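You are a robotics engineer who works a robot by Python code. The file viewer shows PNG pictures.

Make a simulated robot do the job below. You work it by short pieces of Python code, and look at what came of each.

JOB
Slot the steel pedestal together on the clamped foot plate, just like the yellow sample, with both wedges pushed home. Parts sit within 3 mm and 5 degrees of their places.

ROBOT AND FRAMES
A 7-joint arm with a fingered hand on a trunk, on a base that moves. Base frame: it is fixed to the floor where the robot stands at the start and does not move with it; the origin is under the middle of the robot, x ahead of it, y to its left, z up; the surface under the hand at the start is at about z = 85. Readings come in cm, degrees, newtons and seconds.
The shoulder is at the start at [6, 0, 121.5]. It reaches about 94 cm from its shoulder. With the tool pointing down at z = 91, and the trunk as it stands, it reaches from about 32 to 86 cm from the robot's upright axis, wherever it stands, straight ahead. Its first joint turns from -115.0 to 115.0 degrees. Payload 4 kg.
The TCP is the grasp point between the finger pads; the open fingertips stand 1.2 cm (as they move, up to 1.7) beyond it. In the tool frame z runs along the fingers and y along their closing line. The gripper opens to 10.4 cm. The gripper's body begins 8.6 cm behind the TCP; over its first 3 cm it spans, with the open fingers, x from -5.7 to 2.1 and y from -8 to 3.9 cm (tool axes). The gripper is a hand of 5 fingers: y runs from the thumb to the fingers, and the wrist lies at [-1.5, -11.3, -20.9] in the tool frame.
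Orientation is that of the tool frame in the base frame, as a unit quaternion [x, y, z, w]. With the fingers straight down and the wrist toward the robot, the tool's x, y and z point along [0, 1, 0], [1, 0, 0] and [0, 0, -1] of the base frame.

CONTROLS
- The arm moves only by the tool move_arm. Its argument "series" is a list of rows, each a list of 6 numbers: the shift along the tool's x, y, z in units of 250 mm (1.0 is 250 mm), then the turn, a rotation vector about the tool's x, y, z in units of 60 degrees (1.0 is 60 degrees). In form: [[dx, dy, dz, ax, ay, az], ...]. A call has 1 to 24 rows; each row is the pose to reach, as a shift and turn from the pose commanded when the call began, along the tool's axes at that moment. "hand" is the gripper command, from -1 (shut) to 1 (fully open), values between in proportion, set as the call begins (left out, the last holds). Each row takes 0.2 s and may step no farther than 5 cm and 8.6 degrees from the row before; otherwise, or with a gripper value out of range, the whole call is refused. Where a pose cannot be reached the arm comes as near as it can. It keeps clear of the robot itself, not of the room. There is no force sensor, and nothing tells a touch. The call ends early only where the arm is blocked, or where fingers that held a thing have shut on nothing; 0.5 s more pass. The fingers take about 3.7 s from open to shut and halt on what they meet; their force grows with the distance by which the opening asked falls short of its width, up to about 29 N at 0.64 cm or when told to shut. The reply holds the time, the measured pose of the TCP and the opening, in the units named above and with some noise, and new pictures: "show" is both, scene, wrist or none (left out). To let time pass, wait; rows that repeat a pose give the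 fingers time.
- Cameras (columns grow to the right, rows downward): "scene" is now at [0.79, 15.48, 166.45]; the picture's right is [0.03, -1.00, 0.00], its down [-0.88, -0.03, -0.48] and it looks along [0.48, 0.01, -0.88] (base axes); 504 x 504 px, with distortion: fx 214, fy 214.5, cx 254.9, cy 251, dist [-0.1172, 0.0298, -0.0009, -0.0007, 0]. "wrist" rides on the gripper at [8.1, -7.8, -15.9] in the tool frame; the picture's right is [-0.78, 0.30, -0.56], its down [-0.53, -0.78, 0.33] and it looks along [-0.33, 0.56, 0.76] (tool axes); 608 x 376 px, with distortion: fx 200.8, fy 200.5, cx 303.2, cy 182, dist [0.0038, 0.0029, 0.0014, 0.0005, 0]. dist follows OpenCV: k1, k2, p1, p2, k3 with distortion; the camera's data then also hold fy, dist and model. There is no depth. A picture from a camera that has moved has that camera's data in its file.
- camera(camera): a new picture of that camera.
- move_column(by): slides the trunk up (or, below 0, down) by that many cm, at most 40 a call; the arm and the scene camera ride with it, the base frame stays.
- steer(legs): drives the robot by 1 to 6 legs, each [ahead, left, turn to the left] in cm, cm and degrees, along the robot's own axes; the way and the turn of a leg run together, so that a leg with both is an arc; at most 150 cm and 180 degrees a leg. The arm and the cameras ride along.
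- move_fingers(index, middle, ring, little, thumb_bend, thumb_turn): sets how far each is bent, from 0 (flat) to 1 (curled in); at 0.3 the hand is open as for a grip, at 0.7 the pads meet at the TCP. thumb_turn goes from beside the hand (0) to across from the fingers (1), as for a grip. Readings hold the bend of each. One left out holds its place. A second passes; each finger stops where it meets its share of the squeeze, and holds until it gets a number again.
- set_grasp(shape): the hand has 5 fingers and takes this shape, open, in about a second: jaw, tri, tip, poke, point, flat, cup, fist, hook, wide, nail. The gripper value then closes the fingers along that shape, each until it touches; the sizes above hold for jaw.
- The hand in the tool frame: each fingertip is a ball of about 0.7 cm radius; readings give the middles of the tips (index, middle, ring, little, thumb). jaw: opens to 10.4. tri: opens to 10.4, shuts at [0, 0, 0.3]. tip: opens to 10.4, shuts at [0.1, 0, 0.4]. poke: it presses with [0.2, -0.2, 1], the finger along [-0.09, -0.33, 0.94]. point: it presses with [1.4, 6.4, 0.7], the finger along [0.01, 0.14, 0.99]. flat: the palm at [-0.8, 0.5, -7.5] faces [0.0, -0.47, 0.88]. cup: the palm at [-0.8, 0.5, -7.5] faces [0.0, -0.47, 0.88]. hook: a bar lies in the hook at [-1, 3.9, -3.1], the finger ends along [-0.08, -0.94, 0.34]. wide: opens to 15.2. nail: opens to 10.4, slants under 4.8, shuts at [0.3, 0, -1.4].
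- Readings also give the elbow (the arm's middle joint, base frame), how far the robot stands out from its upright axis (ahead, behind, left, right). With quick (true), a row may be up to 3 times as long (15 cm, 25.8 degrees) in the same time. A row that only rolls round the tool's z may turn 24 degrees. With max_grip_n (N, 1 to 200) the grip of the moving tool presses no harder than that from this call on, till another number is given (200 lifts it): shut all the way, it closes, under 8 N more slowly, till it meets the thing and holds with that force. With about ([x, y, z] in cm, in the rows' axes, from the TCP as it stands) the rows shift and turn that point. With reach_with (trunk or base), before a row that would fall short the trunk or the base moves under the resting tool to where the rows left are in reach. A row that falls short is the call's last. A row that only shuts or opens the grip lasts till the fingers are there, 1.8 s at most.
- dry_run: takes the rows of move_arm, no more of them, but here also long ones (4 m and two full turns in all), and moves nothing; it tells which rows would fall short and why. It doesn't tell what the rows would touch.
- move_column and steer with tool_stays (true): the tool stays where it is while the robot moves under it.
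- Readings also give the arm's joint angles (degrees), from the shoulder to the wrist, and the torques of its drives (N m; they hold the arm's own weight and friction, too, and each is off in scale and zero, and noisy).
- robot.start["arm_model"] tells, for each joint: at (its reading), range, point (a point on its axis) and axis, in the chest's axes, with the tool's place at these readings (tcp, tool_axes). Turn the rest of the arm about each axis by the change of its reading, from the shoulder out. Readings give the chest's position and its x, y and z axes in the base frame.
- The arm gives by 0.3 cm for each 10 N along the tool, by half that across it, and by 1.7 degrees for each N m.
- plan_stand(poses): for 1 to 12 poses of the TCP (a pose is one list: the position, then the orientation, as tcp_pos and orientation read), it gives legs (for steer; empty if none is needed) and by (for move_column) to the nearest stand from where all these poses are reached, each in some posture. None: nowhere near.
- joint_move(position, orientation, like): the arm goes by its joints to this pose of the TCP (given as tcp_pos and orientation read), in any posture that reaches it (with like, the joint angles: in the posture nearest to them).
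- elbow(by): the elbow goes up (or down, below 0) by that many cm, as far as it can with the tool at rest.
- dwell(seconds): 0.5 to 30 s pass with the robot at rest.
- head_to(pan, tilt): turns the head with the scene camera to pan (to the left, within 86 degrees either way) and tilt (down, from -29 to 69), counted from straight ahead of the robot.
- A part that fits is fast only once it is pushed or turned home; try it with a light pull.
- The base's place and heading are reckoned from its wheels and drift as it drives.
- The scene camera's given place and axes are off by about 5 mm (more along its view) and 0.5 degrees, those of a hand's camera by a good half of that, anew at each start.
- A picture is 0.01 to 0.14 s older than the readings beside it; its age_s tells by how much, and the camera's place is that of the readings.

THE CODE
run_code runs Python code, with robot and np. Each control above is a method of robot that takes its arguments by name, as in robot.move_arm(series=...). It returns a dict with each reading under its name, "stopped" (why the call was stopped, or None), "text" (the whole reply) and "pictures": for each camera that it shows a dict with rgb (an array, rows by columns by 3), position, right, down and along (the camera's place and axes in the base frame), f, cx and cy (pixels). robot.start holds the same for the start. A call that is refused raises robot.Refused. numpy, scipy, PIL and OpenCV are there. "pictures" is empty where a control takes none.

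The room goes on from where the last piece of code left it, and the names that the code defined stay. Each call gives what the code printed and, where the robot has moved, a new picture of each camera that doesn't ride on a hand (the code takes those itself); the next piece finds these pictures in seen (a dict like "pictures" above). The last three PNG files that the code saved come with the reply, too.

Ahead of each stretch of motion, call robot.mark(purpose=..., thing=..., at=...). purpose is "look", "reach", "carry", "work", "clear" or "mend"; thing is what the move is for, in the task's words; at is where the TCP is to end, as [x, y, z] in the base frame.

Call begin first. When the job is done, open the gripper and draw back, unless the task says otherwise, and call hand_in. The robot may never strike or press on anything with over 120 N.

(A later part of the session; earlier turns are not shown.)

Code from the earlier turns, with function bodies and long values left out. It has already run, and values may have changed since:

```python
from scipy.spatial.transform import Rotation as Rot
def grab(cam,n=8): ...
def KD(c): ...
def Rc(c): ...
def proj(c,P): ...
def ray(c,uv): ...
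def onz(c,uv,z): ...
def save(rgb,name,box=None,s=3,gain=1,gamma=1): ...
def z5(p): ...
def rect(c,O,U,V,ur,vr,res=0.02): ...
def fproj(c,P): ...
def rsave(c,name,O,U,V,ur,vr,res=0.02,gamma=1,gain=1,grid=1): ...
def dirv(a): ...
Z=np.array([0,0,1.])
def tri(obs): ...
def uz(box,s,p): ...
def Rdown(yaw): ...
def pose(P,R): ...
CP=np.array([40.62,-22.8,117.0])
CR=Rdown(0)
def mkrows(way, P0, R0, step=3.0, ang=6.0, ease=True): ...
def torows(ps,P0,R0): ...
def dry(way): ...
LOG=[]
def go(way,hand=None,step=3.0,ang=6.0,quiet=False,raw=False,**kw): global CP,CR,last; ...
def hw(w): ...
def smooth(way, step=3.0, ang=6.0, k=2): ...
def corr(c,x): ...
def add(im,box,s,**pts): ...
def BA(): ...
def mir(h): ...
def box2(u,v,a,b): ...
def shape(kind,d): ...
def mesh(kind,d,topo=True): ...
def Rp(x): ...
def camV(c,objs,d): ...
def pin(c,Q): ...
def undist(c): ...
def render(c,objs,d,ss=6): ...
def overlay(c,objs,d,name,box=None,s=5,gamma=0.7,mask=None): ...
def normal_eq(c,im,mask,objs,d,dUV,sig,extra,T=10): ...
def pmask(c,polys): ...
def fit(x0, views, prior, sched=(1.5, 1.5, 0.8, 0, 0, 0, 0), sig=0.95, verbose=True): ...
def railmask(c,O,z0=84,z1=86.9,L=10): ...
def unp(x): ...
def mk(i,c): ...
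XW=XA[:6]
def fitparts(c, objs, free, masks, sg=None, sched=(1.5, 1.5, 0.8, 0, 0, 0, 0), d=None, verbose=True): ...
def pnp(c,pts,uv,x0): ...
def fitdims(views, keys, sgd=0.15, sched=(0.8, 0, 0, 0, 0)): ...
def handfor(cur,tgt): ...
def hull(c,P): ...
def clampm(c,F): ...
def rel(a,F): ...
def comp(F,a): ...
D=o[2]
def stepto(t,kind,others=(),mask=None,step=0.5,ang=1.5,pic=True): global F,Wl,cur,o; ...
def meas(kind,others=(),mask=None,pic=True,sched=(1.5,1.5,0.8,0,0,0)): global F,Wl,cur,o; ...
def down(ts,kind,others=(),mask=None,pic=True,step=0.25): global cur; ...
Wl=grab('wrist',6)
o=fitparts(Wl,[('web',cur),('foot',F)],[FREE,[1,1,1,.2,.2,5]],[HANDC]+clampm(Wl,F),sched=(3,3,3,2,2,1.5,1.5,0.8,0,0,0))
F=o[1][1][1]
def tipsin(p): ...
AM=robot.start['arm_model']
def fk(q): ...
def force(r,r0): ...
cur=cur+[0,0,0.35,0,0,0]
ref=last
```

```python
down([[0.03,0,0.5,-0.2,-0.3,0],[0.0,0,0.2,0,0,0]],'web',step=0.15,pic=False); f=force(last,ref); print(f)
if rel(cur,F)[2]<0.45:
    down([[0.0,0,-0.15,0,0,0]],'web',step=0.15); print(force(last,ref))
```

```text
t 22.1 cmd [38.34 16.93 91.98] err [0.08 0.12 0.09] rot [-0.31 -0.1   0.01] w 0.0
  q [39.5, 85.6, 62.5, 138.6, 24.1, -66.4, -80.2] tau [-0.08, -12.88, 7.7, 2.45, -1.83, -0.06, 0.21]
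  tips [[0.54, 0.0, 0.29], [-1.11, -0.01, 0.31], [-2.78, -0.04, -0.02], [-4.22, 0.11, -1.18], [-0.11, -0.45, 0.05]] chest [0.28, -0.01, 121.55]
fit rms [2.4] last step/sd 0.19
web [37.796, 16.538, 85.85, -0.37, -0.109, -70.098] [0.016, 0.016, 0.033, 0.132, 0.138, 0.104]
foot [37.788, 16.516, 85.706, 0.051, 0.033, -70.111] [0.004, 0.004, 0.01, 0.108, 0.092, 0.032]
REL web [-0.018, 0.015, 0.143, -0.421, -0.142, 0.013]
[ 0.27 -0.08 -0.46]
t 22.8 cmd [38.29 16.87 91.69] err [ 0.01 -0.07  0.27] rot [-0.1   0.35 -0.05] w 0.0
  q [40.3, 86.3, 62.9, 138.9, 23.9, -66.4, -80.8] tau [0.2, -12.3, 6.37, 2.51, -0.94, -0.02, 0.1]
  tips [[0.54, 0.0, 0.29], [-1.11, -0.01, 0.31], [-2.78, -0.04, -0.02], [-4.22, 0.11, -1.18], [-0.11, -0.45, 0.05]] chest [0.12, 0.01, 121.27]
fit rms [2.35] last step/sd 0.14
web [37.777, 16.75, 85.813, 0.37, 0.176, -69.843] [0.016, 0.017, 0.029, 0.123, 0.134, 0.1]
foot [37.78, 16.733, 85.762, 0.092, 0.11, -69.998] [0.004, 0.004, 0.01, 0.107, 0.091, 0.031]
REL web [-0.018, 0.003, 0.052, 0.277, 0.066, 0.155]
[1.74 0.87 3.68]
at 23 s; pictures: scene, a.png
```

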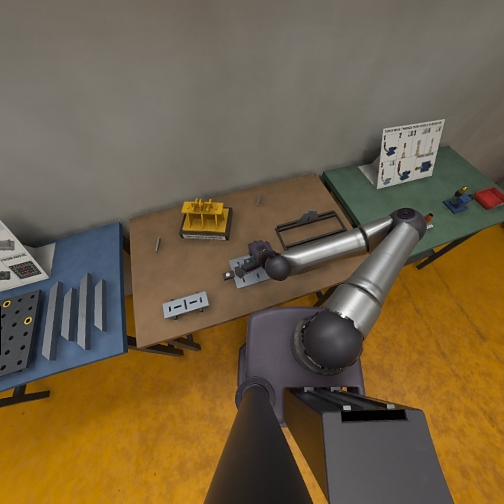

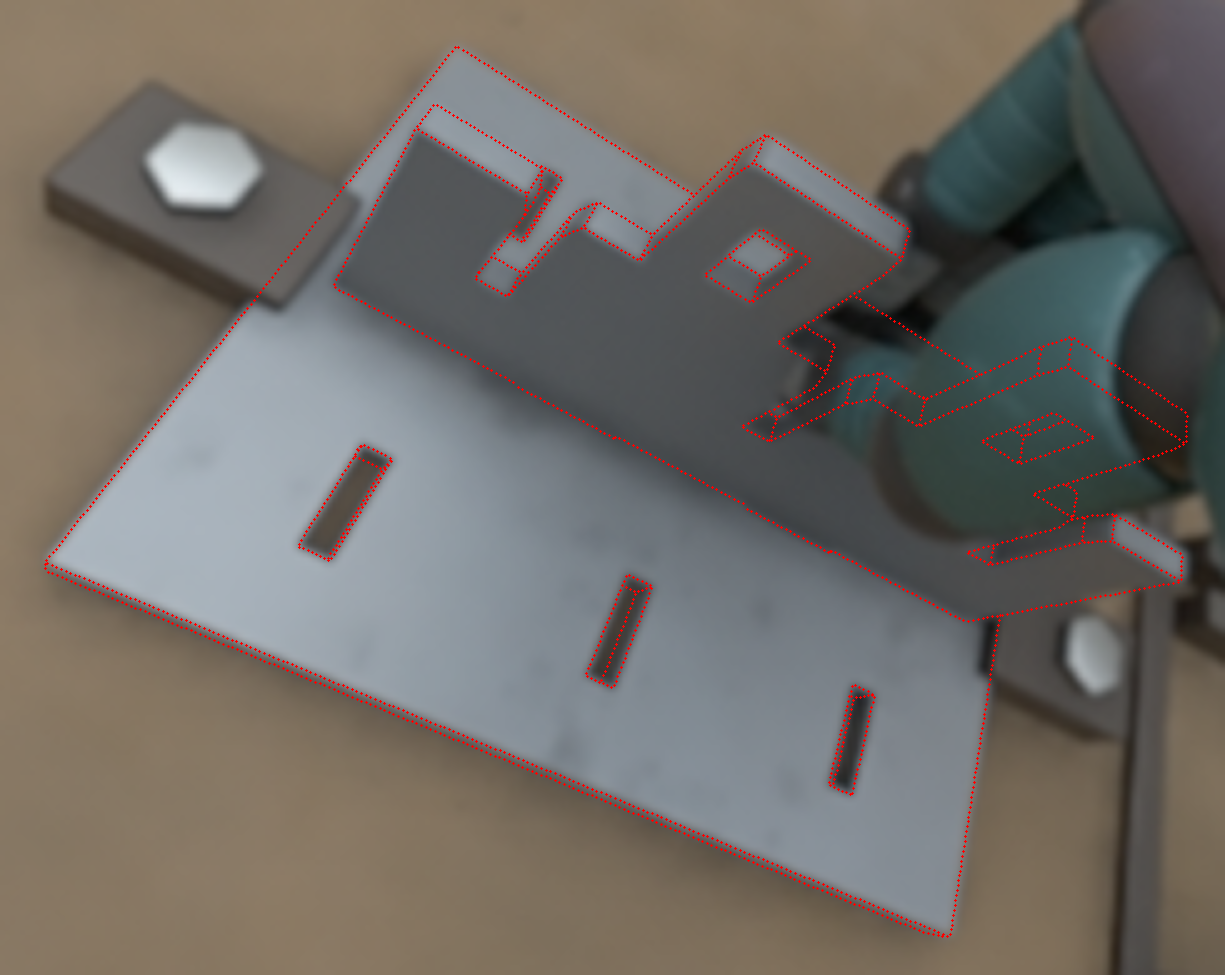

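```python
robot.mark(purpose='clear',thing='web plate',at=[38.0,16.8,101.0])
go([(CP+[0,0,-0.1],CR)],hand=hw(2.4))
HANDM=[(274,232),(286,214),(300,216),(305,209),(300,204),(322,192),(305,170),(350,140),(420,160),(608,230),(608,376),(400,376),(375,268),(362,262),(322,276),(296,262),(276,250)]
meas('web',mask=HANDM,sched=(3,3,2,1.5,0.8,0,0)); print(tipsin(cur),force(last,ref))
```

```text
t 23.6 cmd [38.29 16.87 91.59] err [0.36 0.16 0.42] rot [-0.23 -0.25 -0.24] w 1.8
  q [39.8, 86.5, 62.9, 138.8, 23.5, -67.3, -80.5] tau [0.42, -10.73, 2.35, 2.49, 0.33, 0.07, -0.05]
  tips [[0.51, 1.8, 0.36], [-0.95, 1.67, 0.4], [-2.77, 1.86, 0.05], [-4.18, 2.04, -1.23], [-0.07, -1.16, 0.04]] chest [0.19, 0.1, 121.2]
fit rms [2.94] last step/sd 0.48
web [38.042, 16.585, 86.143, 3.659, -1.995, -68.717] [0.23, 0.193, 0.527, 1.01, 1.346, 1.508]
foot [37.839, 16.523, 85.715, 0.049, 0.066, -70.017] [0.004, 0.003, 0.01, 0.109, 0.095, 0.029]
REL web [0.01, 0.212, 0.428, 3.608, -2.059, 1.302]
[[-0.51  2.92  5.6 ]
 [ 0.94  2.79  5.44]
 [ 2.78  2.96  5.66]
 [ 4.29  3.05  6.84]
 [ 0.07 -0.05  5.69]] [ 2.97  1.51 12.69]
at 24 s; pictures: scene, a.png
```

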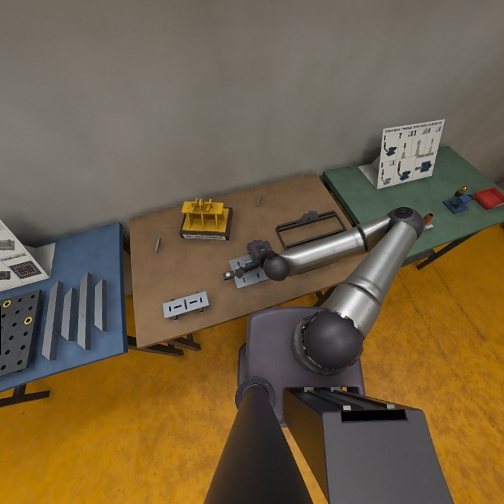

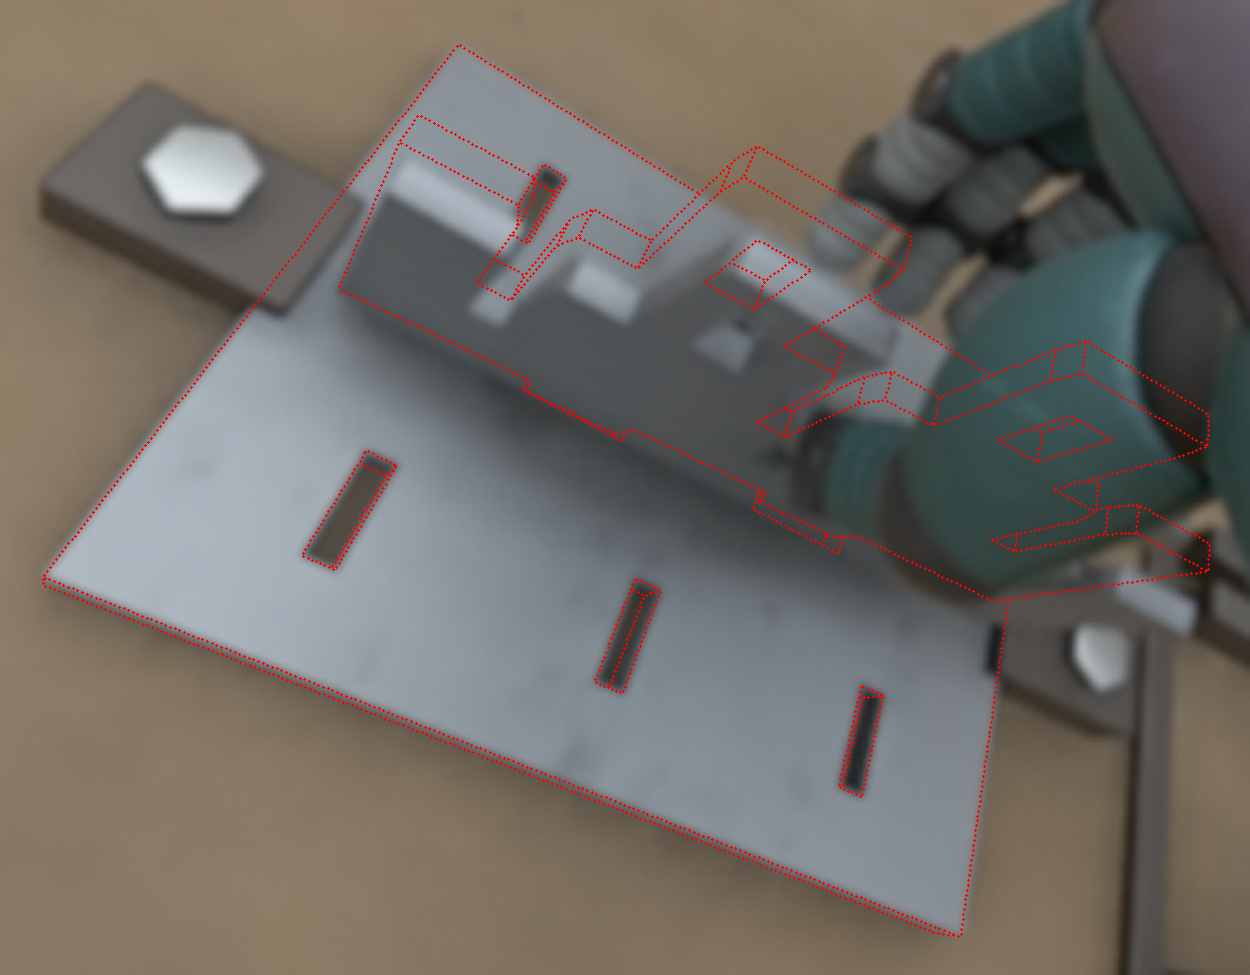

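```python
cur=comp(F,[0,0,0.1,10,0,0])
HANDM=[(290,226),(292,222),(310,220),(312,205),(312,195),(298,186),(305,170),(350,140),(420,160),(608,230),(608,376),(400,376),(378,268),(362,256),(322,266),(304,250),(290,246)]
meas('web',mask=HANDM,sched=(2,1.5,0.8,0,0)); print(tipsin(cur),last['bend'])
save(Wl['rgb'],'b.png',(190,140,380,300),7,gamma=0.6)
```

```text
fit rms [2.51] last step/sd 0.39
web [37.808, 16.552, 85.774, 9.043, 0.635, -69.504] [0.018, 0.018, 0.037, 0.095, 0.131, 0.091]
foot [37.835, 16.516, 85.714, 0.047, 0.072, -69.977] [0.004, 0.003, 0.01, 0.106, 0.095, 0.029]
REL web [-0.043, -0.013, 0.06, 8.996, 0.563, 0.472]
[[-0.77  3.71  5.61]
 [ 0.69  3.59  5.52]
 [ 2.52  3.81  5.8 ]
 [ 3.97  4.05  7.03]
 [-0.14  0.76  6.  ]] [0.61, 0.63, 0.62, 0.61, 0.63, 1.0]
at 24 s; pictures: a.png, b.png
```

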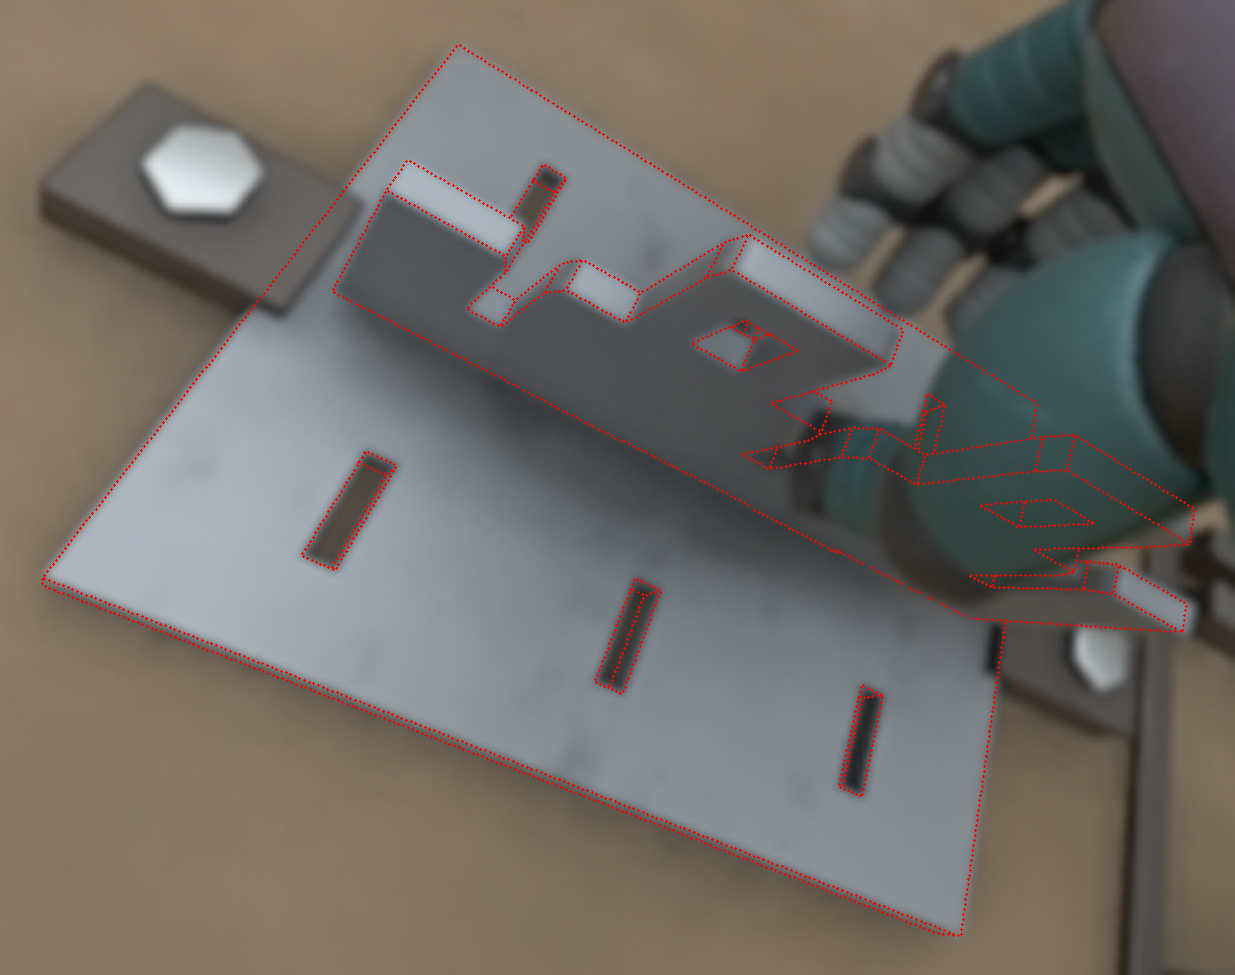

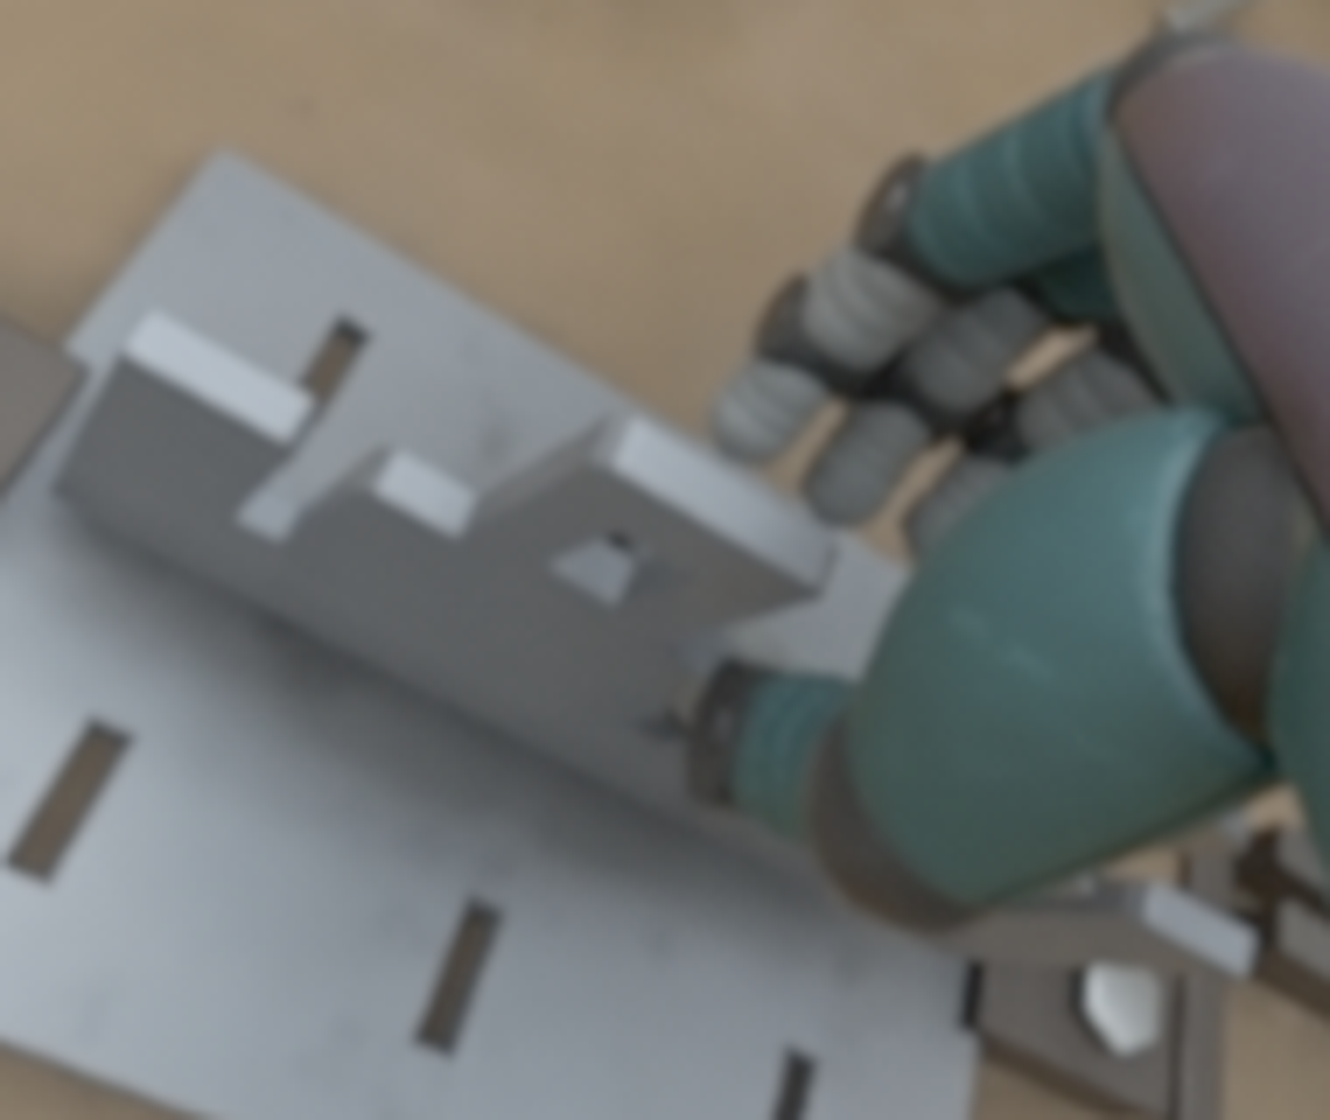

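```python
go([(CP+[0.1,0.05,0.85],CR)],step=0.2)
meas('web',mask=HANDM,sched=(3,2,1.5,0.8,0,0)); print(tipsin(cur),last['bend'],force(last,ref))
```

```text
t 25.4 cmd [38.39 16.92 92.44] err [ 0.53 -0.06 -0.04] rot [-0.43 -1.18 -0.77] w 2.63
  q [39.8, 86.1, 63.1, 139.2, 22.9, -68.1, -80.0] tau [-0.55, -11.4, 5.93, 7.27, -0.22, 1.2, 0.2]
  tips [[0.58, 2.02, 0.43], [-1.11, 1.83, 0.41], [-2.72, 1.87, -0.06], [-4.21, 2.16, -1.17], [-0.06, -1.94, 0.3]] chest [0.31, 0.05, 121.3]
fit rms [2.37] last step/sd 0.73
web [37.648, 16.503, 85.89, 8.279, 1.012, -69.629] [0.017, 0.017, 0.033, 0.097, 0.132, 0.09]
foot [37.684, 16.465, 85.712, 0.097, 0.069, -70.118] [0.003, 0.003, 0.01, 0.107, 0.093, 0.029]
REL web [-0.048, -0.02, 0.178, 8.181, 0.944, 0.487]
[[-0.61  4.25  5.82]
 [ 1.08  4.08  5.82]
 [ 2.7   4.13  6.26]
 [ 4.2   4.44  7.34]
 [ 0.06  0.3   5.96]] [0.6, 0.61, 0.61, 0.61, 0.6, 1.0] [10.97  1.07 -1.29]
at 25 s; pictures: scene, a.png
```

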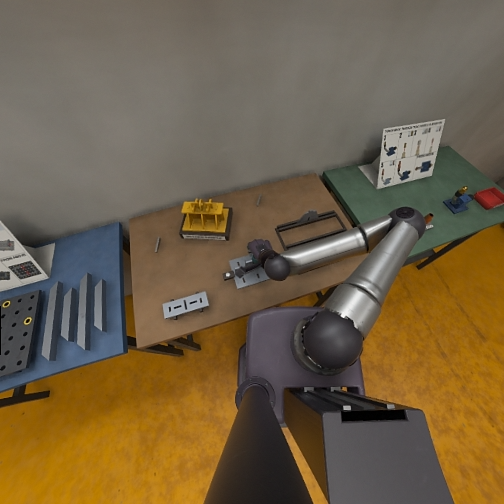

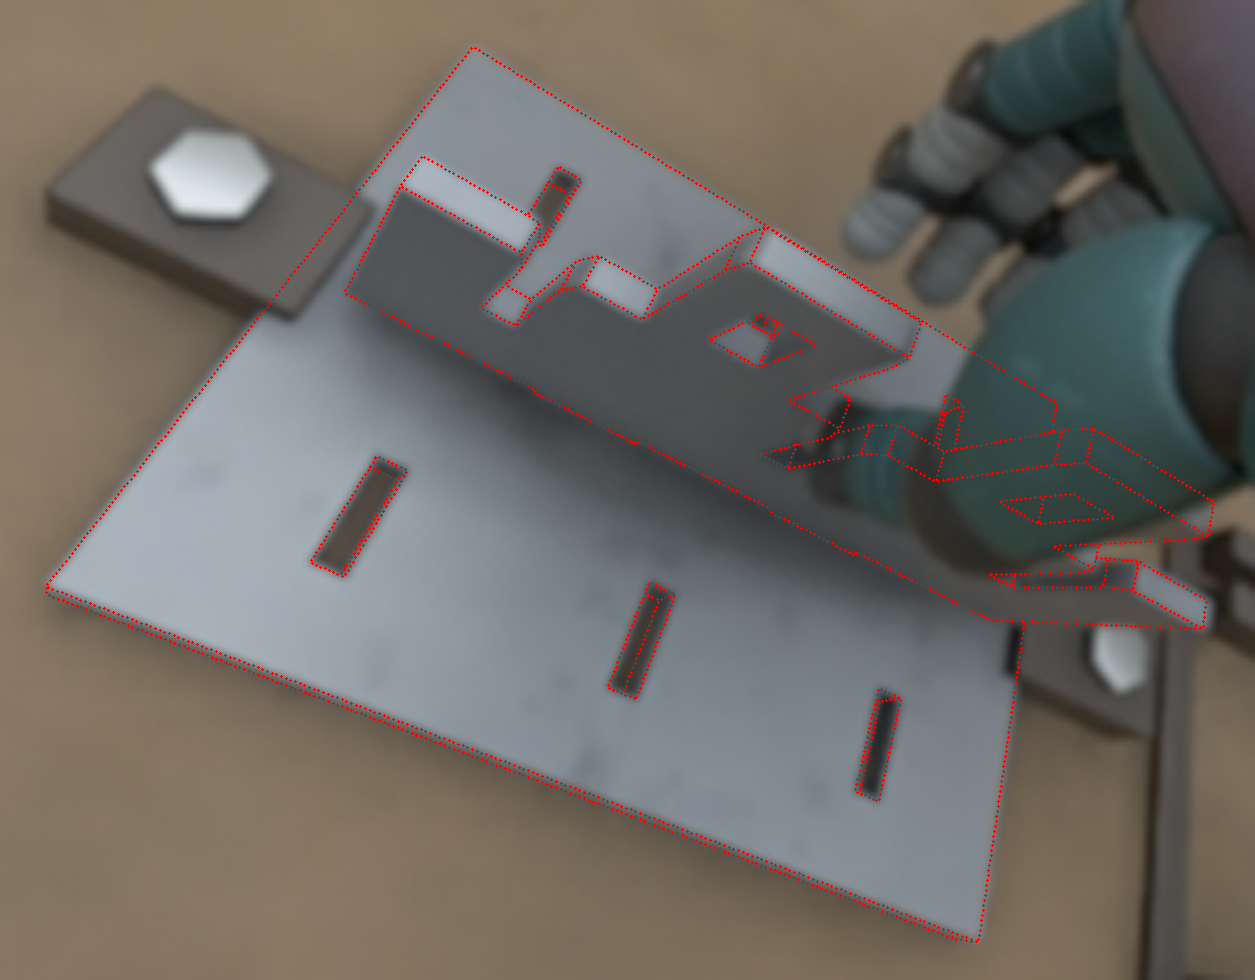

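```python
go([(CP+[0,0,-0.25],CR)],step=0.1,hand=hw(3.8))
meas('web',mask=HANDM,sched=(3,2,1.5,0.8,0,0)); print(tipsin(cur),last['bend'],force(last,ref))
```

```text
t 26.9 cmd [38.39 16.92 92.19] err [ 0.56 -0.03  0.23] rot [-0.59 -1.43 -1.46] w 4.64
  q [39.3, 86.2, 63.1, 139.1, 22.9, -69.1, -79.5] tau [-0.76, -10.87, 3.46, 6.27, 0.88, 1.54, -0.06]
  tips [[0.56, 2.59, 0.4], [-1.09, 2.53, 0.35], [-2.82, 2.58, 0.11], [-4.19, 2.76, -1.2], [-0.05, -2.64, 0.24]] chest [0.16, 0.14, 121.28]
fit rms [2.82] last step/sd 0.89
web [37.386, 16.917, 86.384, 9.256, 1.675, -68.98] [0.157, 0.182, 0.415, 0.588, 1.248, 0.782]
foot [37.773, 16.523, 85.688, 0.068, 0.039, -70.069] [0.003, 0.003, 0.01, 0.106, 0.098, 0.029]
REL web [-0.502, -0.229, 0.696, 9.187, 1.637, 1.086]
[[-0.12  4.99  5.29]
 [ 1.53  4.91  5.35]
 [ 3.26  4.95  5.59]
 [ 4.63  5.13  6.9 ]
 [ 0.43 -0.24  5.55]] [0.55, 0.56, 0.56, 0.56, 0.48, 1.0] [10.35 -0.15  8.26]
at 28 s; pictures: scene, a.png
```

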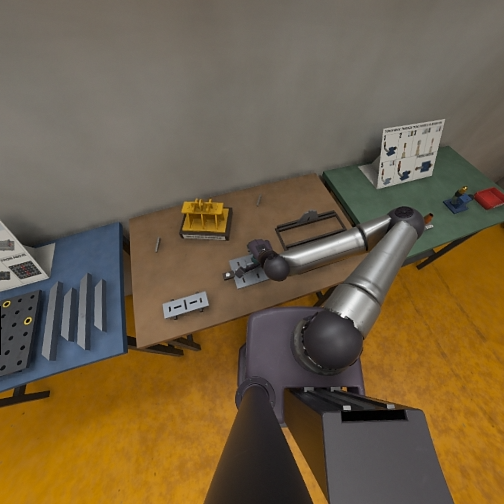

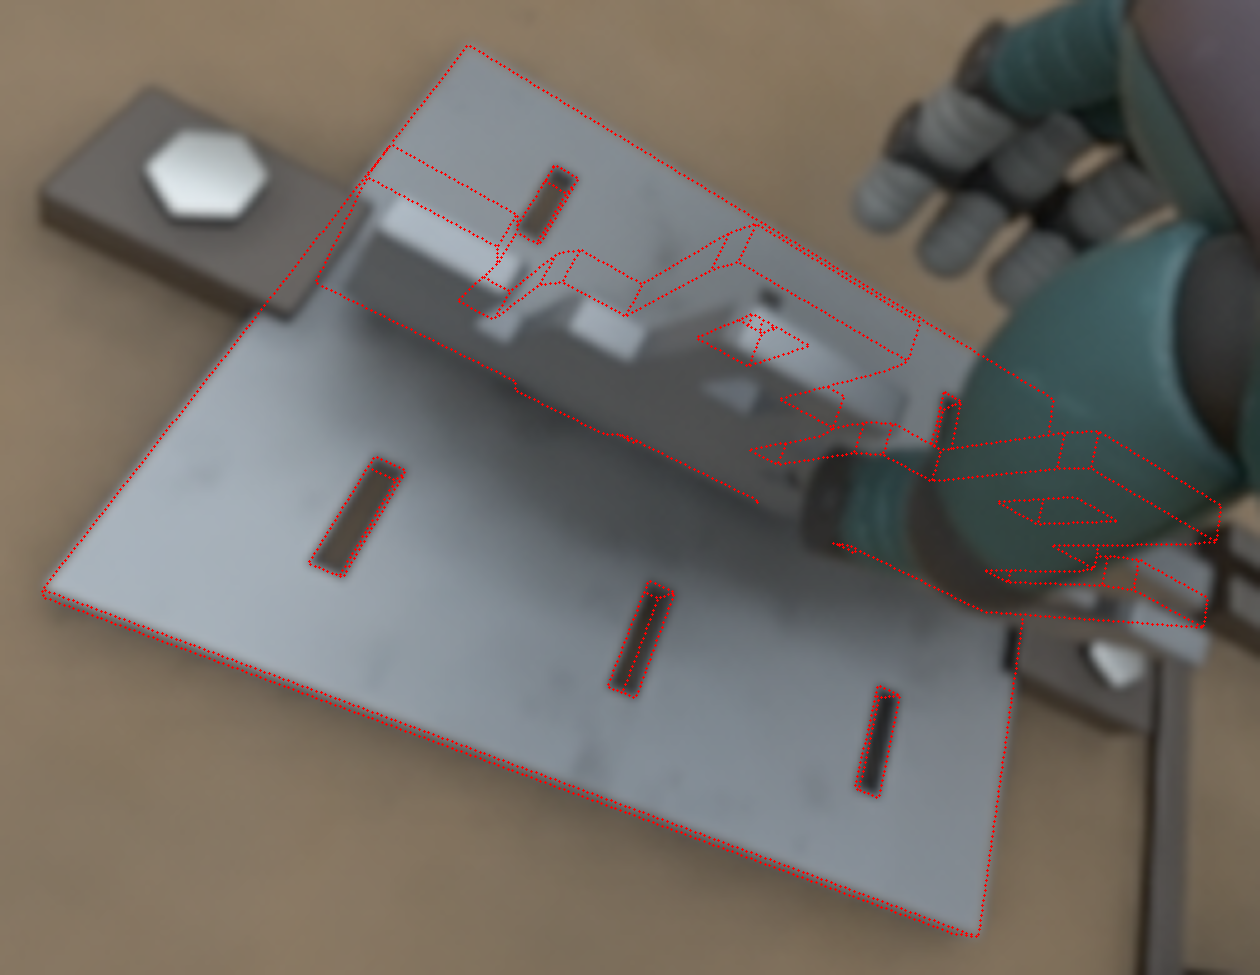

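```python
cur=comp(F,[0,0,0.15,15,0,0])
HANDM=[(282,234),(286,228),(306,228),(310,208),(318,198),(290,182),(300,162),(350,140),(420,160),(608,230),(608,376),(400,376),(378,268),(362,256),(322,270),(304,256),(282,252)]
meas('web',mask=HANDM,sched=(2,1.5,0.8,0,0)); print(tipsin(cur),last['bend'])
save(Wl['rgb'],'b.png',(190,140,380,300),7,gamma=0.6)
```

```text
fit rms [3.] last step/sd 3.03
web [37.833, 16.588, 85.814, 13.955, 1.973, -70.018] [0.091, 0.051, 0.252, 0.316, 0.421, 0.557]
foot [37.864, 16.552, 85.698, 0.144, 0.116, -70.094] [0.003, 0.003, 0.01, 0.102, 0.097, 0.029]
REL web [-0.045, -0.016, 0.117, 13.811, 1.857, 0.071]
[[-0.7   5.24  5.47]
 [ 0.95  5.2   5.53]
 [ 2.67  5.29  5.77]
 [ 4.04  5.61  7.07]
 [-0.06  0.06  6.16]] [0.55, 0.56, 0.56, 0.56, 0.48, 1.0]
at 28 s; pictures: a.png, b.png
```

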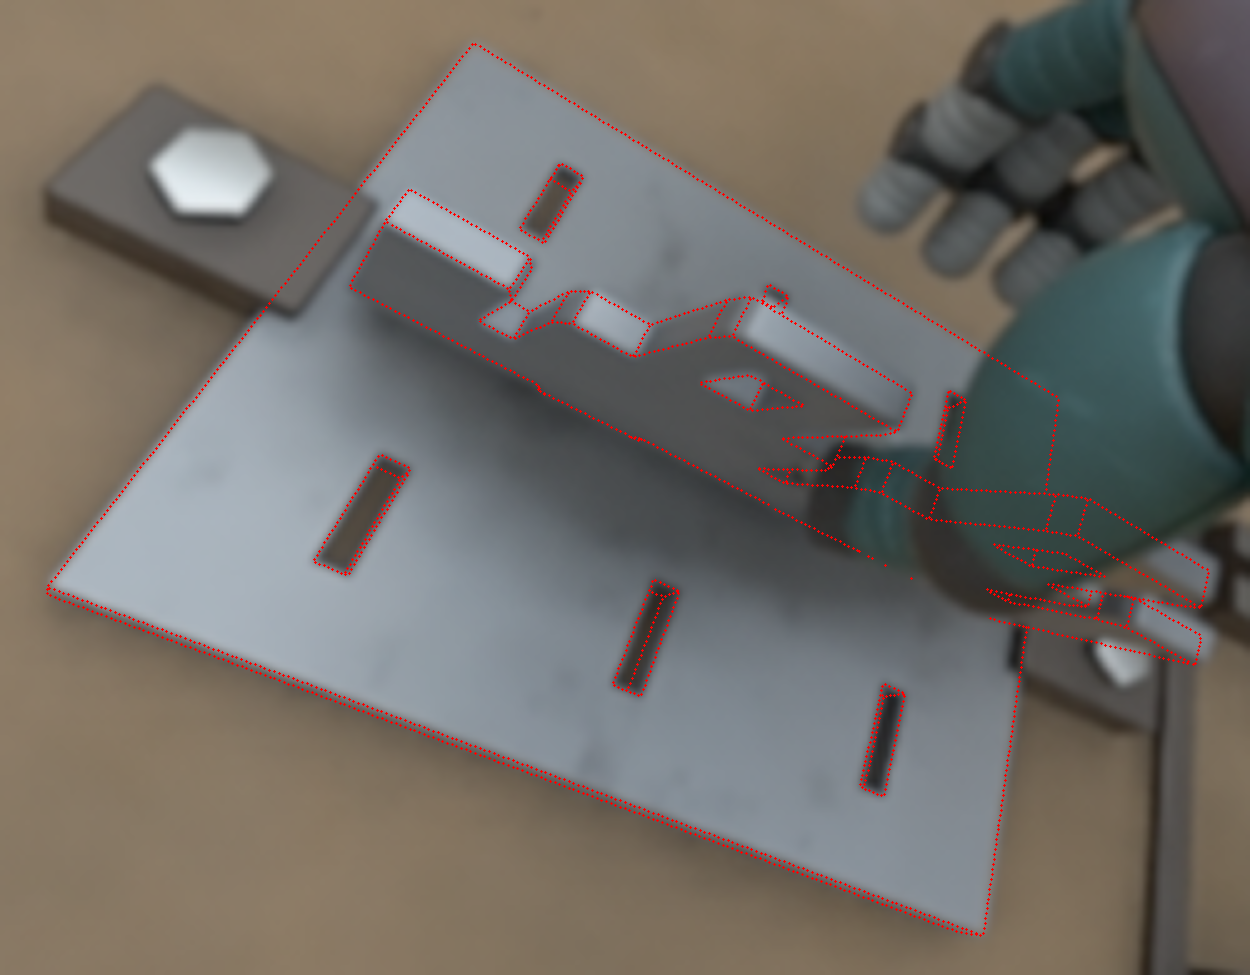

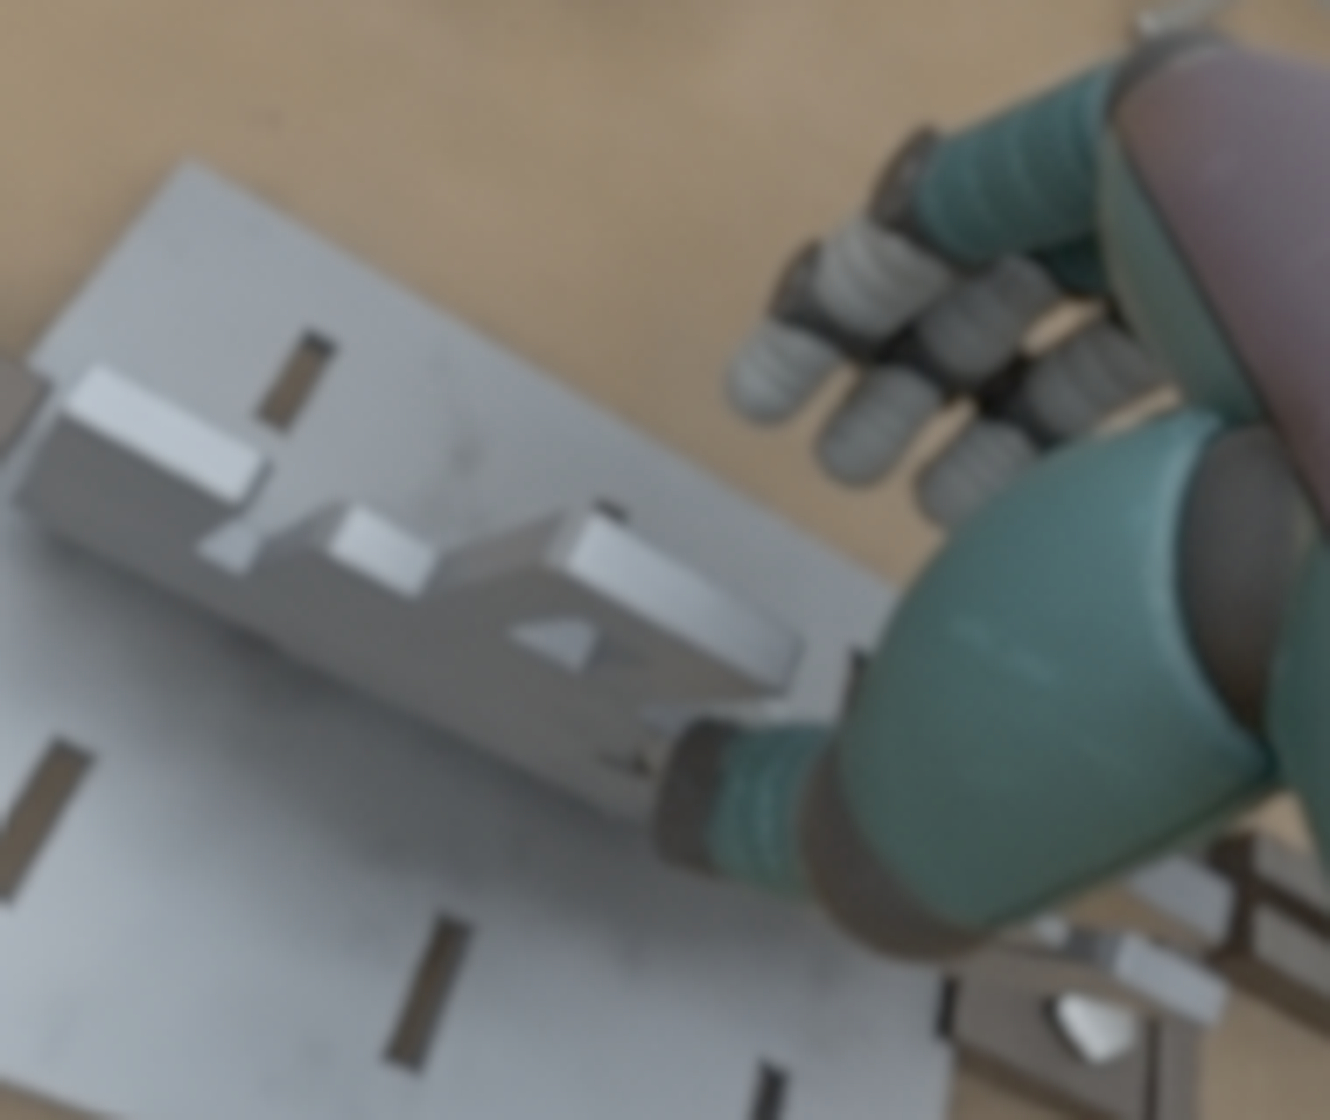

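```python
def upd(r):
    global last
    last=r; Rm=Rot.from_quat(r['orientation']).as_matrix()
    print('t',r['time_s'],'err',np.array(r['tcp_pos'])-CP,'rot',np.degrees(Rot.from_matrix(Rm@CR.T).as_rotvec()),'w',r['gripper_width'],r['stopped'],'tips',r['fingertips'],r['bend'])
upd(robot.dwell(seconds=2))
meas('web',mask=HANDM,sched=(2,1.5,0.8,0,0,0,0)); print(tipsin(cur),force(last,ref))
```

```text
t 30.4 err [ 0.54 -0.08  0.23] rot [-0.01 -1.18 -0.91] w 4.04 None tips [[0.56, 2.59, 0.4], [-1.09, 2.53, 0.35], [-2.82, 2.58, 0.11], [-4.19, 2.76, -1.2], [0.02, -2.31, 0.17]] [0.55, 0.56, 0.56, 0.56, 0.56, 1.0]
fit rms [2.39] last step/sd 0.04
web [37.662, 16.736, 85.956, 11.781, 1.707, -69.492] [0.018, 0.02, 0.038, 0.084, 0.147, 0.101]
foot [37.713, 16.69, 85.712, 0.047, 0.038, -70.145] [0.004, 0.003, 0.009, 0.098, 0.093, 0.027]
REL web [-0.061, -0.033, 0.244, 11.734, 1.669, 0.651]
[[-0.42  5.08  5.53]
 [ 1.23  5.03  5.56]
 [ 2.96  5.1   5.78]
 [ 4.35  5.37  7.06]
 [ 0.14  0.2   6.06]] [ 9.96 -1.15  7.58]
at 30 s; pictures: scene, a.png
```

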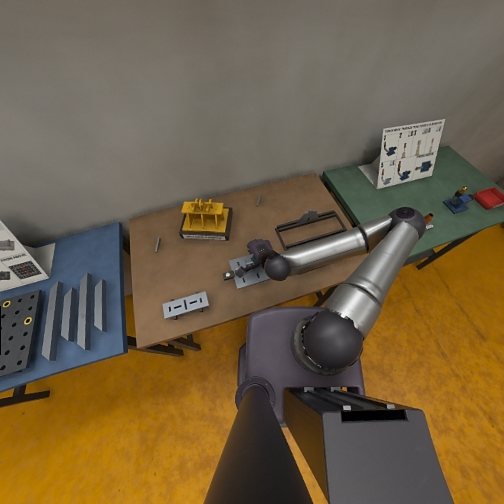

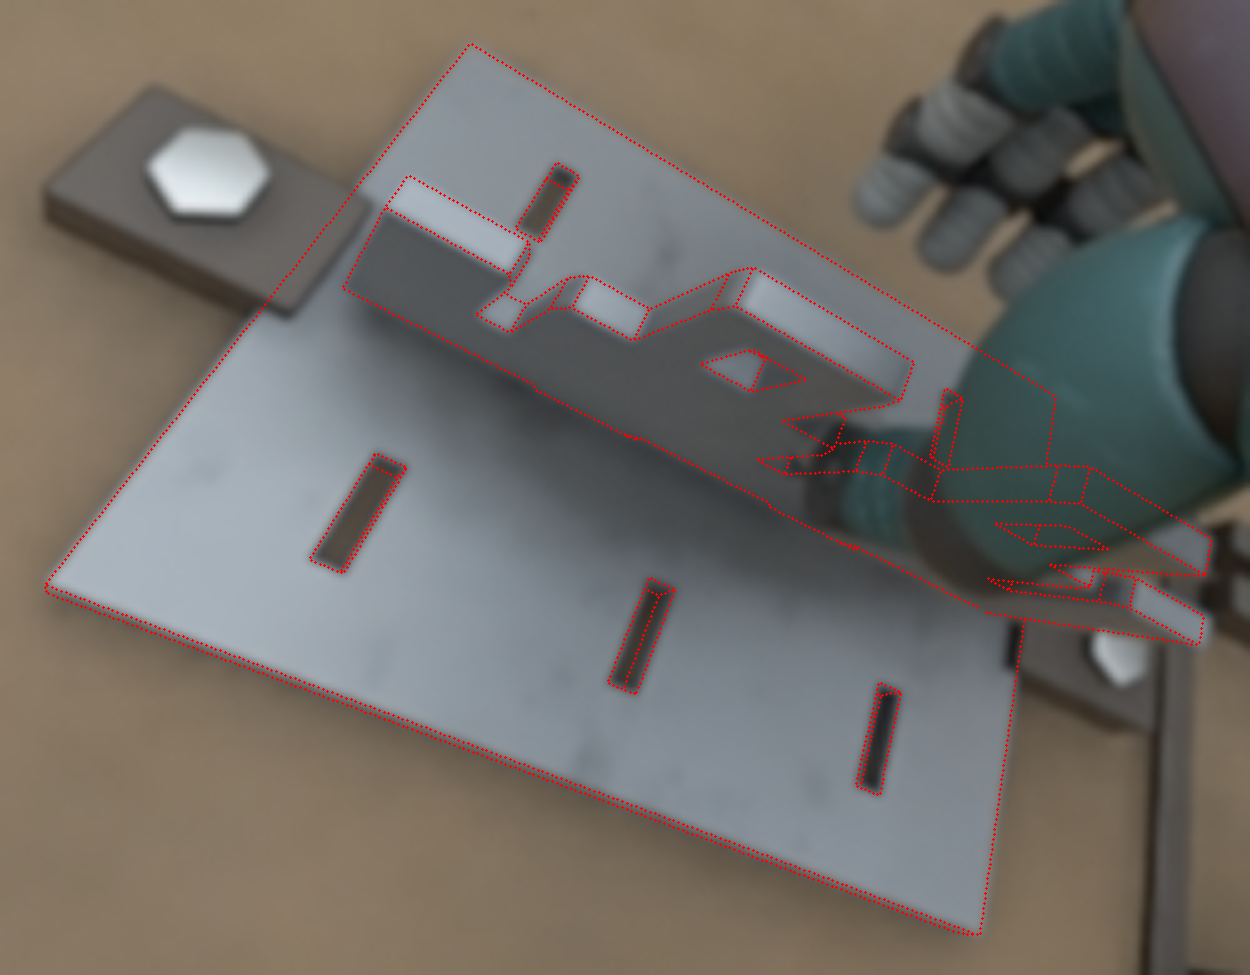

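```python
robot.mark(purpose='mend',thing='thumb caught in the notch of the web plate',at=[38.9,17.1,92.1])
def about(P,R,pt,axis,deg):
    dR=Rot.from_rotvec(np.radians(deg)*np.array(axis,float)).as_matrix(); return (pt+dR@(P-pt),dR@R)
tip=np.array([0.02,-2.31,0.17])
P1=CP+1.5*dirv(20)+[0,0,-0.05]; P2=CP+0.5*dirv(20)+[0,0,-0.15]
e=about(P2,CR,P2+CR@tip,Z,15)
print(dry([(P1,CR),(P2,CR),e]))
go([(P1,CR),(P1+[0,0,-0.1],CR),(P2,CR),e],step=0.4,ang=3)
def remeas(rolls,mask):
    global cur,F,Wl,o
    Wl=grab('wrist',6); best=None
    for ro in rolls:
        cc=corr(Wl,XW); x0=np.r_[comp(F,[0,0,0.1,ro,0,0]),F]; s=np.r_[.2,.2,.5,5,3,1,1,1,1,.2,.2,5]
        f=lambda x:(cc,[('web',x[:6]),('foot',x[6:])],D)
        x,sd=fit(x0,[(Wl,[mask]+clampm(Wl,F),f)],lambda x:(x-x0)/s,sched=(2,2,1.5,0.8,0,0),sig=0.9,verbose=False)
        if best is None or sd[4]<best[1][4]: best=(x,sd)
    x=best[0]; o=f(x); cur,F=x[:6],x[6:]; print('REL',rel(cur,F),best[1][:6]); overlay(*o,'a.png',s=5)
remeas([2,5,8,11],HANDM); print(tipsin(cur),force(last,ref))
```

```text
every row is in reach
fingertips at the last pose, as now bent (base frame): [[40.4, 19.7, 92.0], [41.4, 18.3, 91.9], [42.4, 16.9, 92.3], [43.3, 15.8, 93.4], [36.8, 16.3, 91.6]]
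t 33.6 cmd [38.58 17.62 92.04] err [0.16 0.36 0.4 ] rot [-0.53 -1.15 -2.73] w 4.13
  q [42.0, 81.8, 61.5, 137.1, 23.0, -52.3, -88.5] tau [2.87, -13.43, 0.72, 2.55, 0.63, -1.29, -0.43]
  tips [[0.56, 2.59, 0.4], [-1.09, 2.53, 0.35], [-2.82, 2.58, 0.11], [-4.19, 2.76, -1.2], [-0.23, -3.21, 0.3]] chest [0.19, 0.17, 121.32]
REL [-0.21  0.1  -0.09  7.38 -0.9  -0.52] [0.08 0.1  0.2  0.52 0.64 0.45]
[[-1.96  4.51  6.21]
 [-0.34  4.85  6.13]
 [ 1.34  5.32  6.24]
 [ 2.72  5.83  7.45]
 [ 0.21 -0.93  6.17]] [ 5.04 10.36 10.33]
at 34 s; pictures: scene, a.png
```

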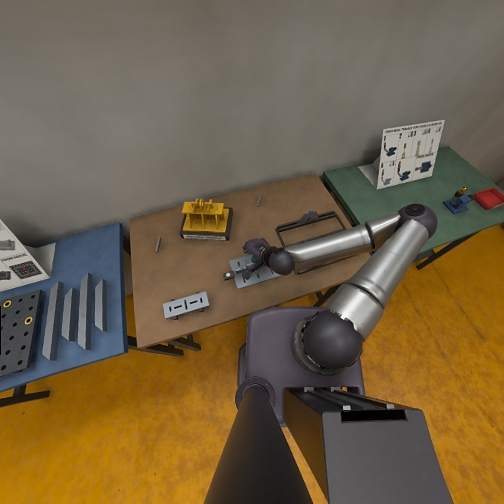

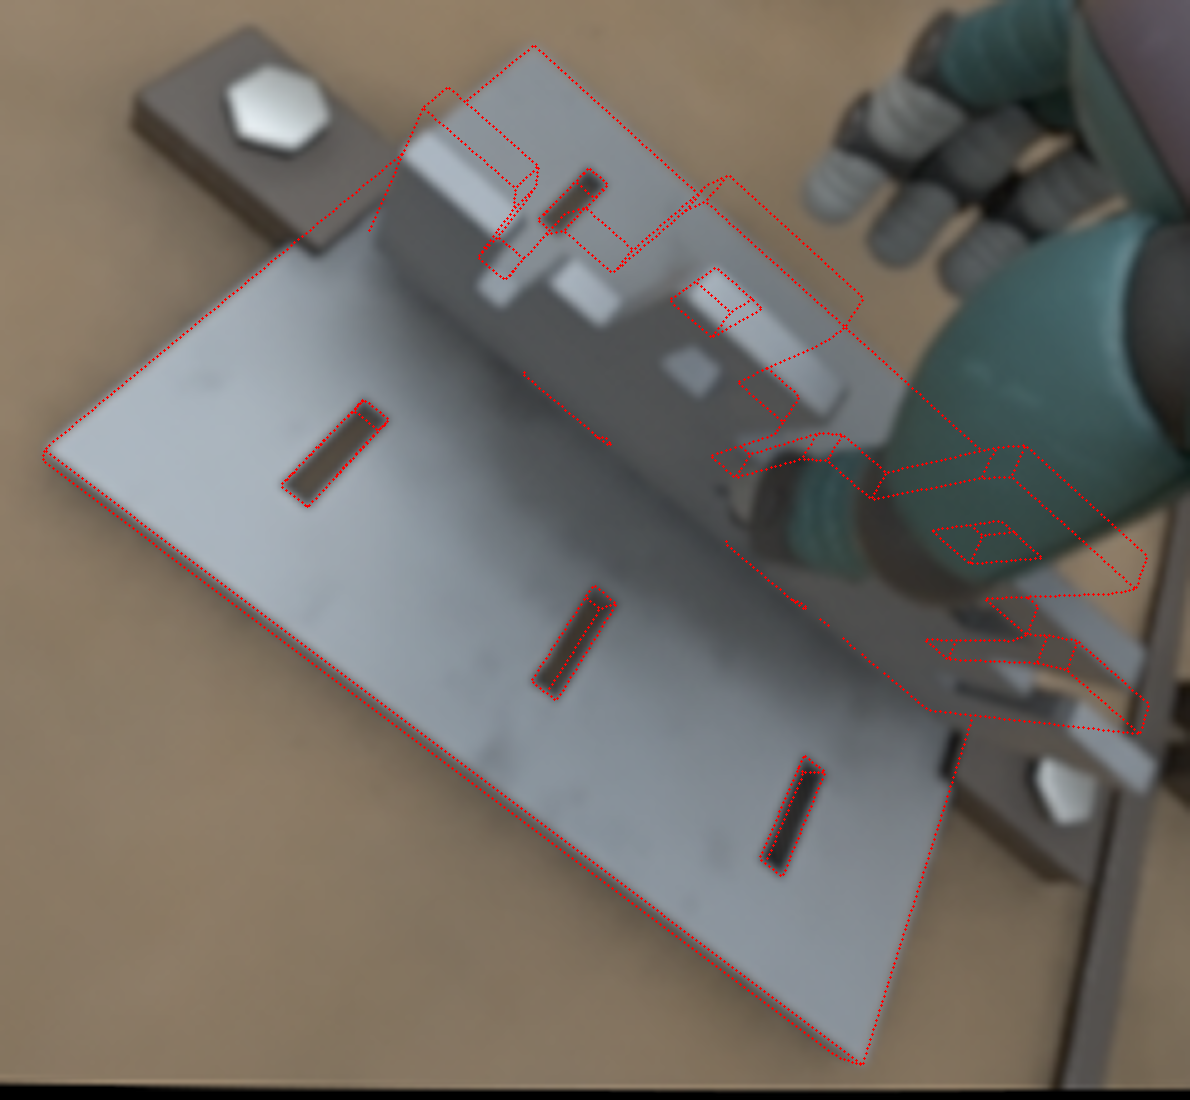

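```python
HANDM=[(272,238),(280,232),(306,230),(310,208),(318,198),(290,182),(300,162),(350,140),(420,160),(608,230),(608,376),(400,376),(378,268),(352,252),(322,268),(304,262),(278,258)]
remeas([13,15,17],HANDM); print(tipsin(cur),force(last,ref),last['bend'])
save(Wl['rgb'],'b.png',(190,150,380,310),7,gamma=0.6)
```

```text
REL [ 0.06 -0.06  0.15 13.82  0.01  0.05] [0.02 0.02 0.03 0.09 0.12 0.08]
[[-2.29  5.29  5.35]
 [-0.67  5.61  5.27]
 [ 1.01  6.07  5.36]
 [ 2.37  6.7   6.53]
 [-0.17 -0.14  5.96]] [ 5.04 10.36 10.33] [0.55, 0.56, 0.56, 0.56, 0.53, 1.0]
at 34 s; pictures: a.png, b.png
```

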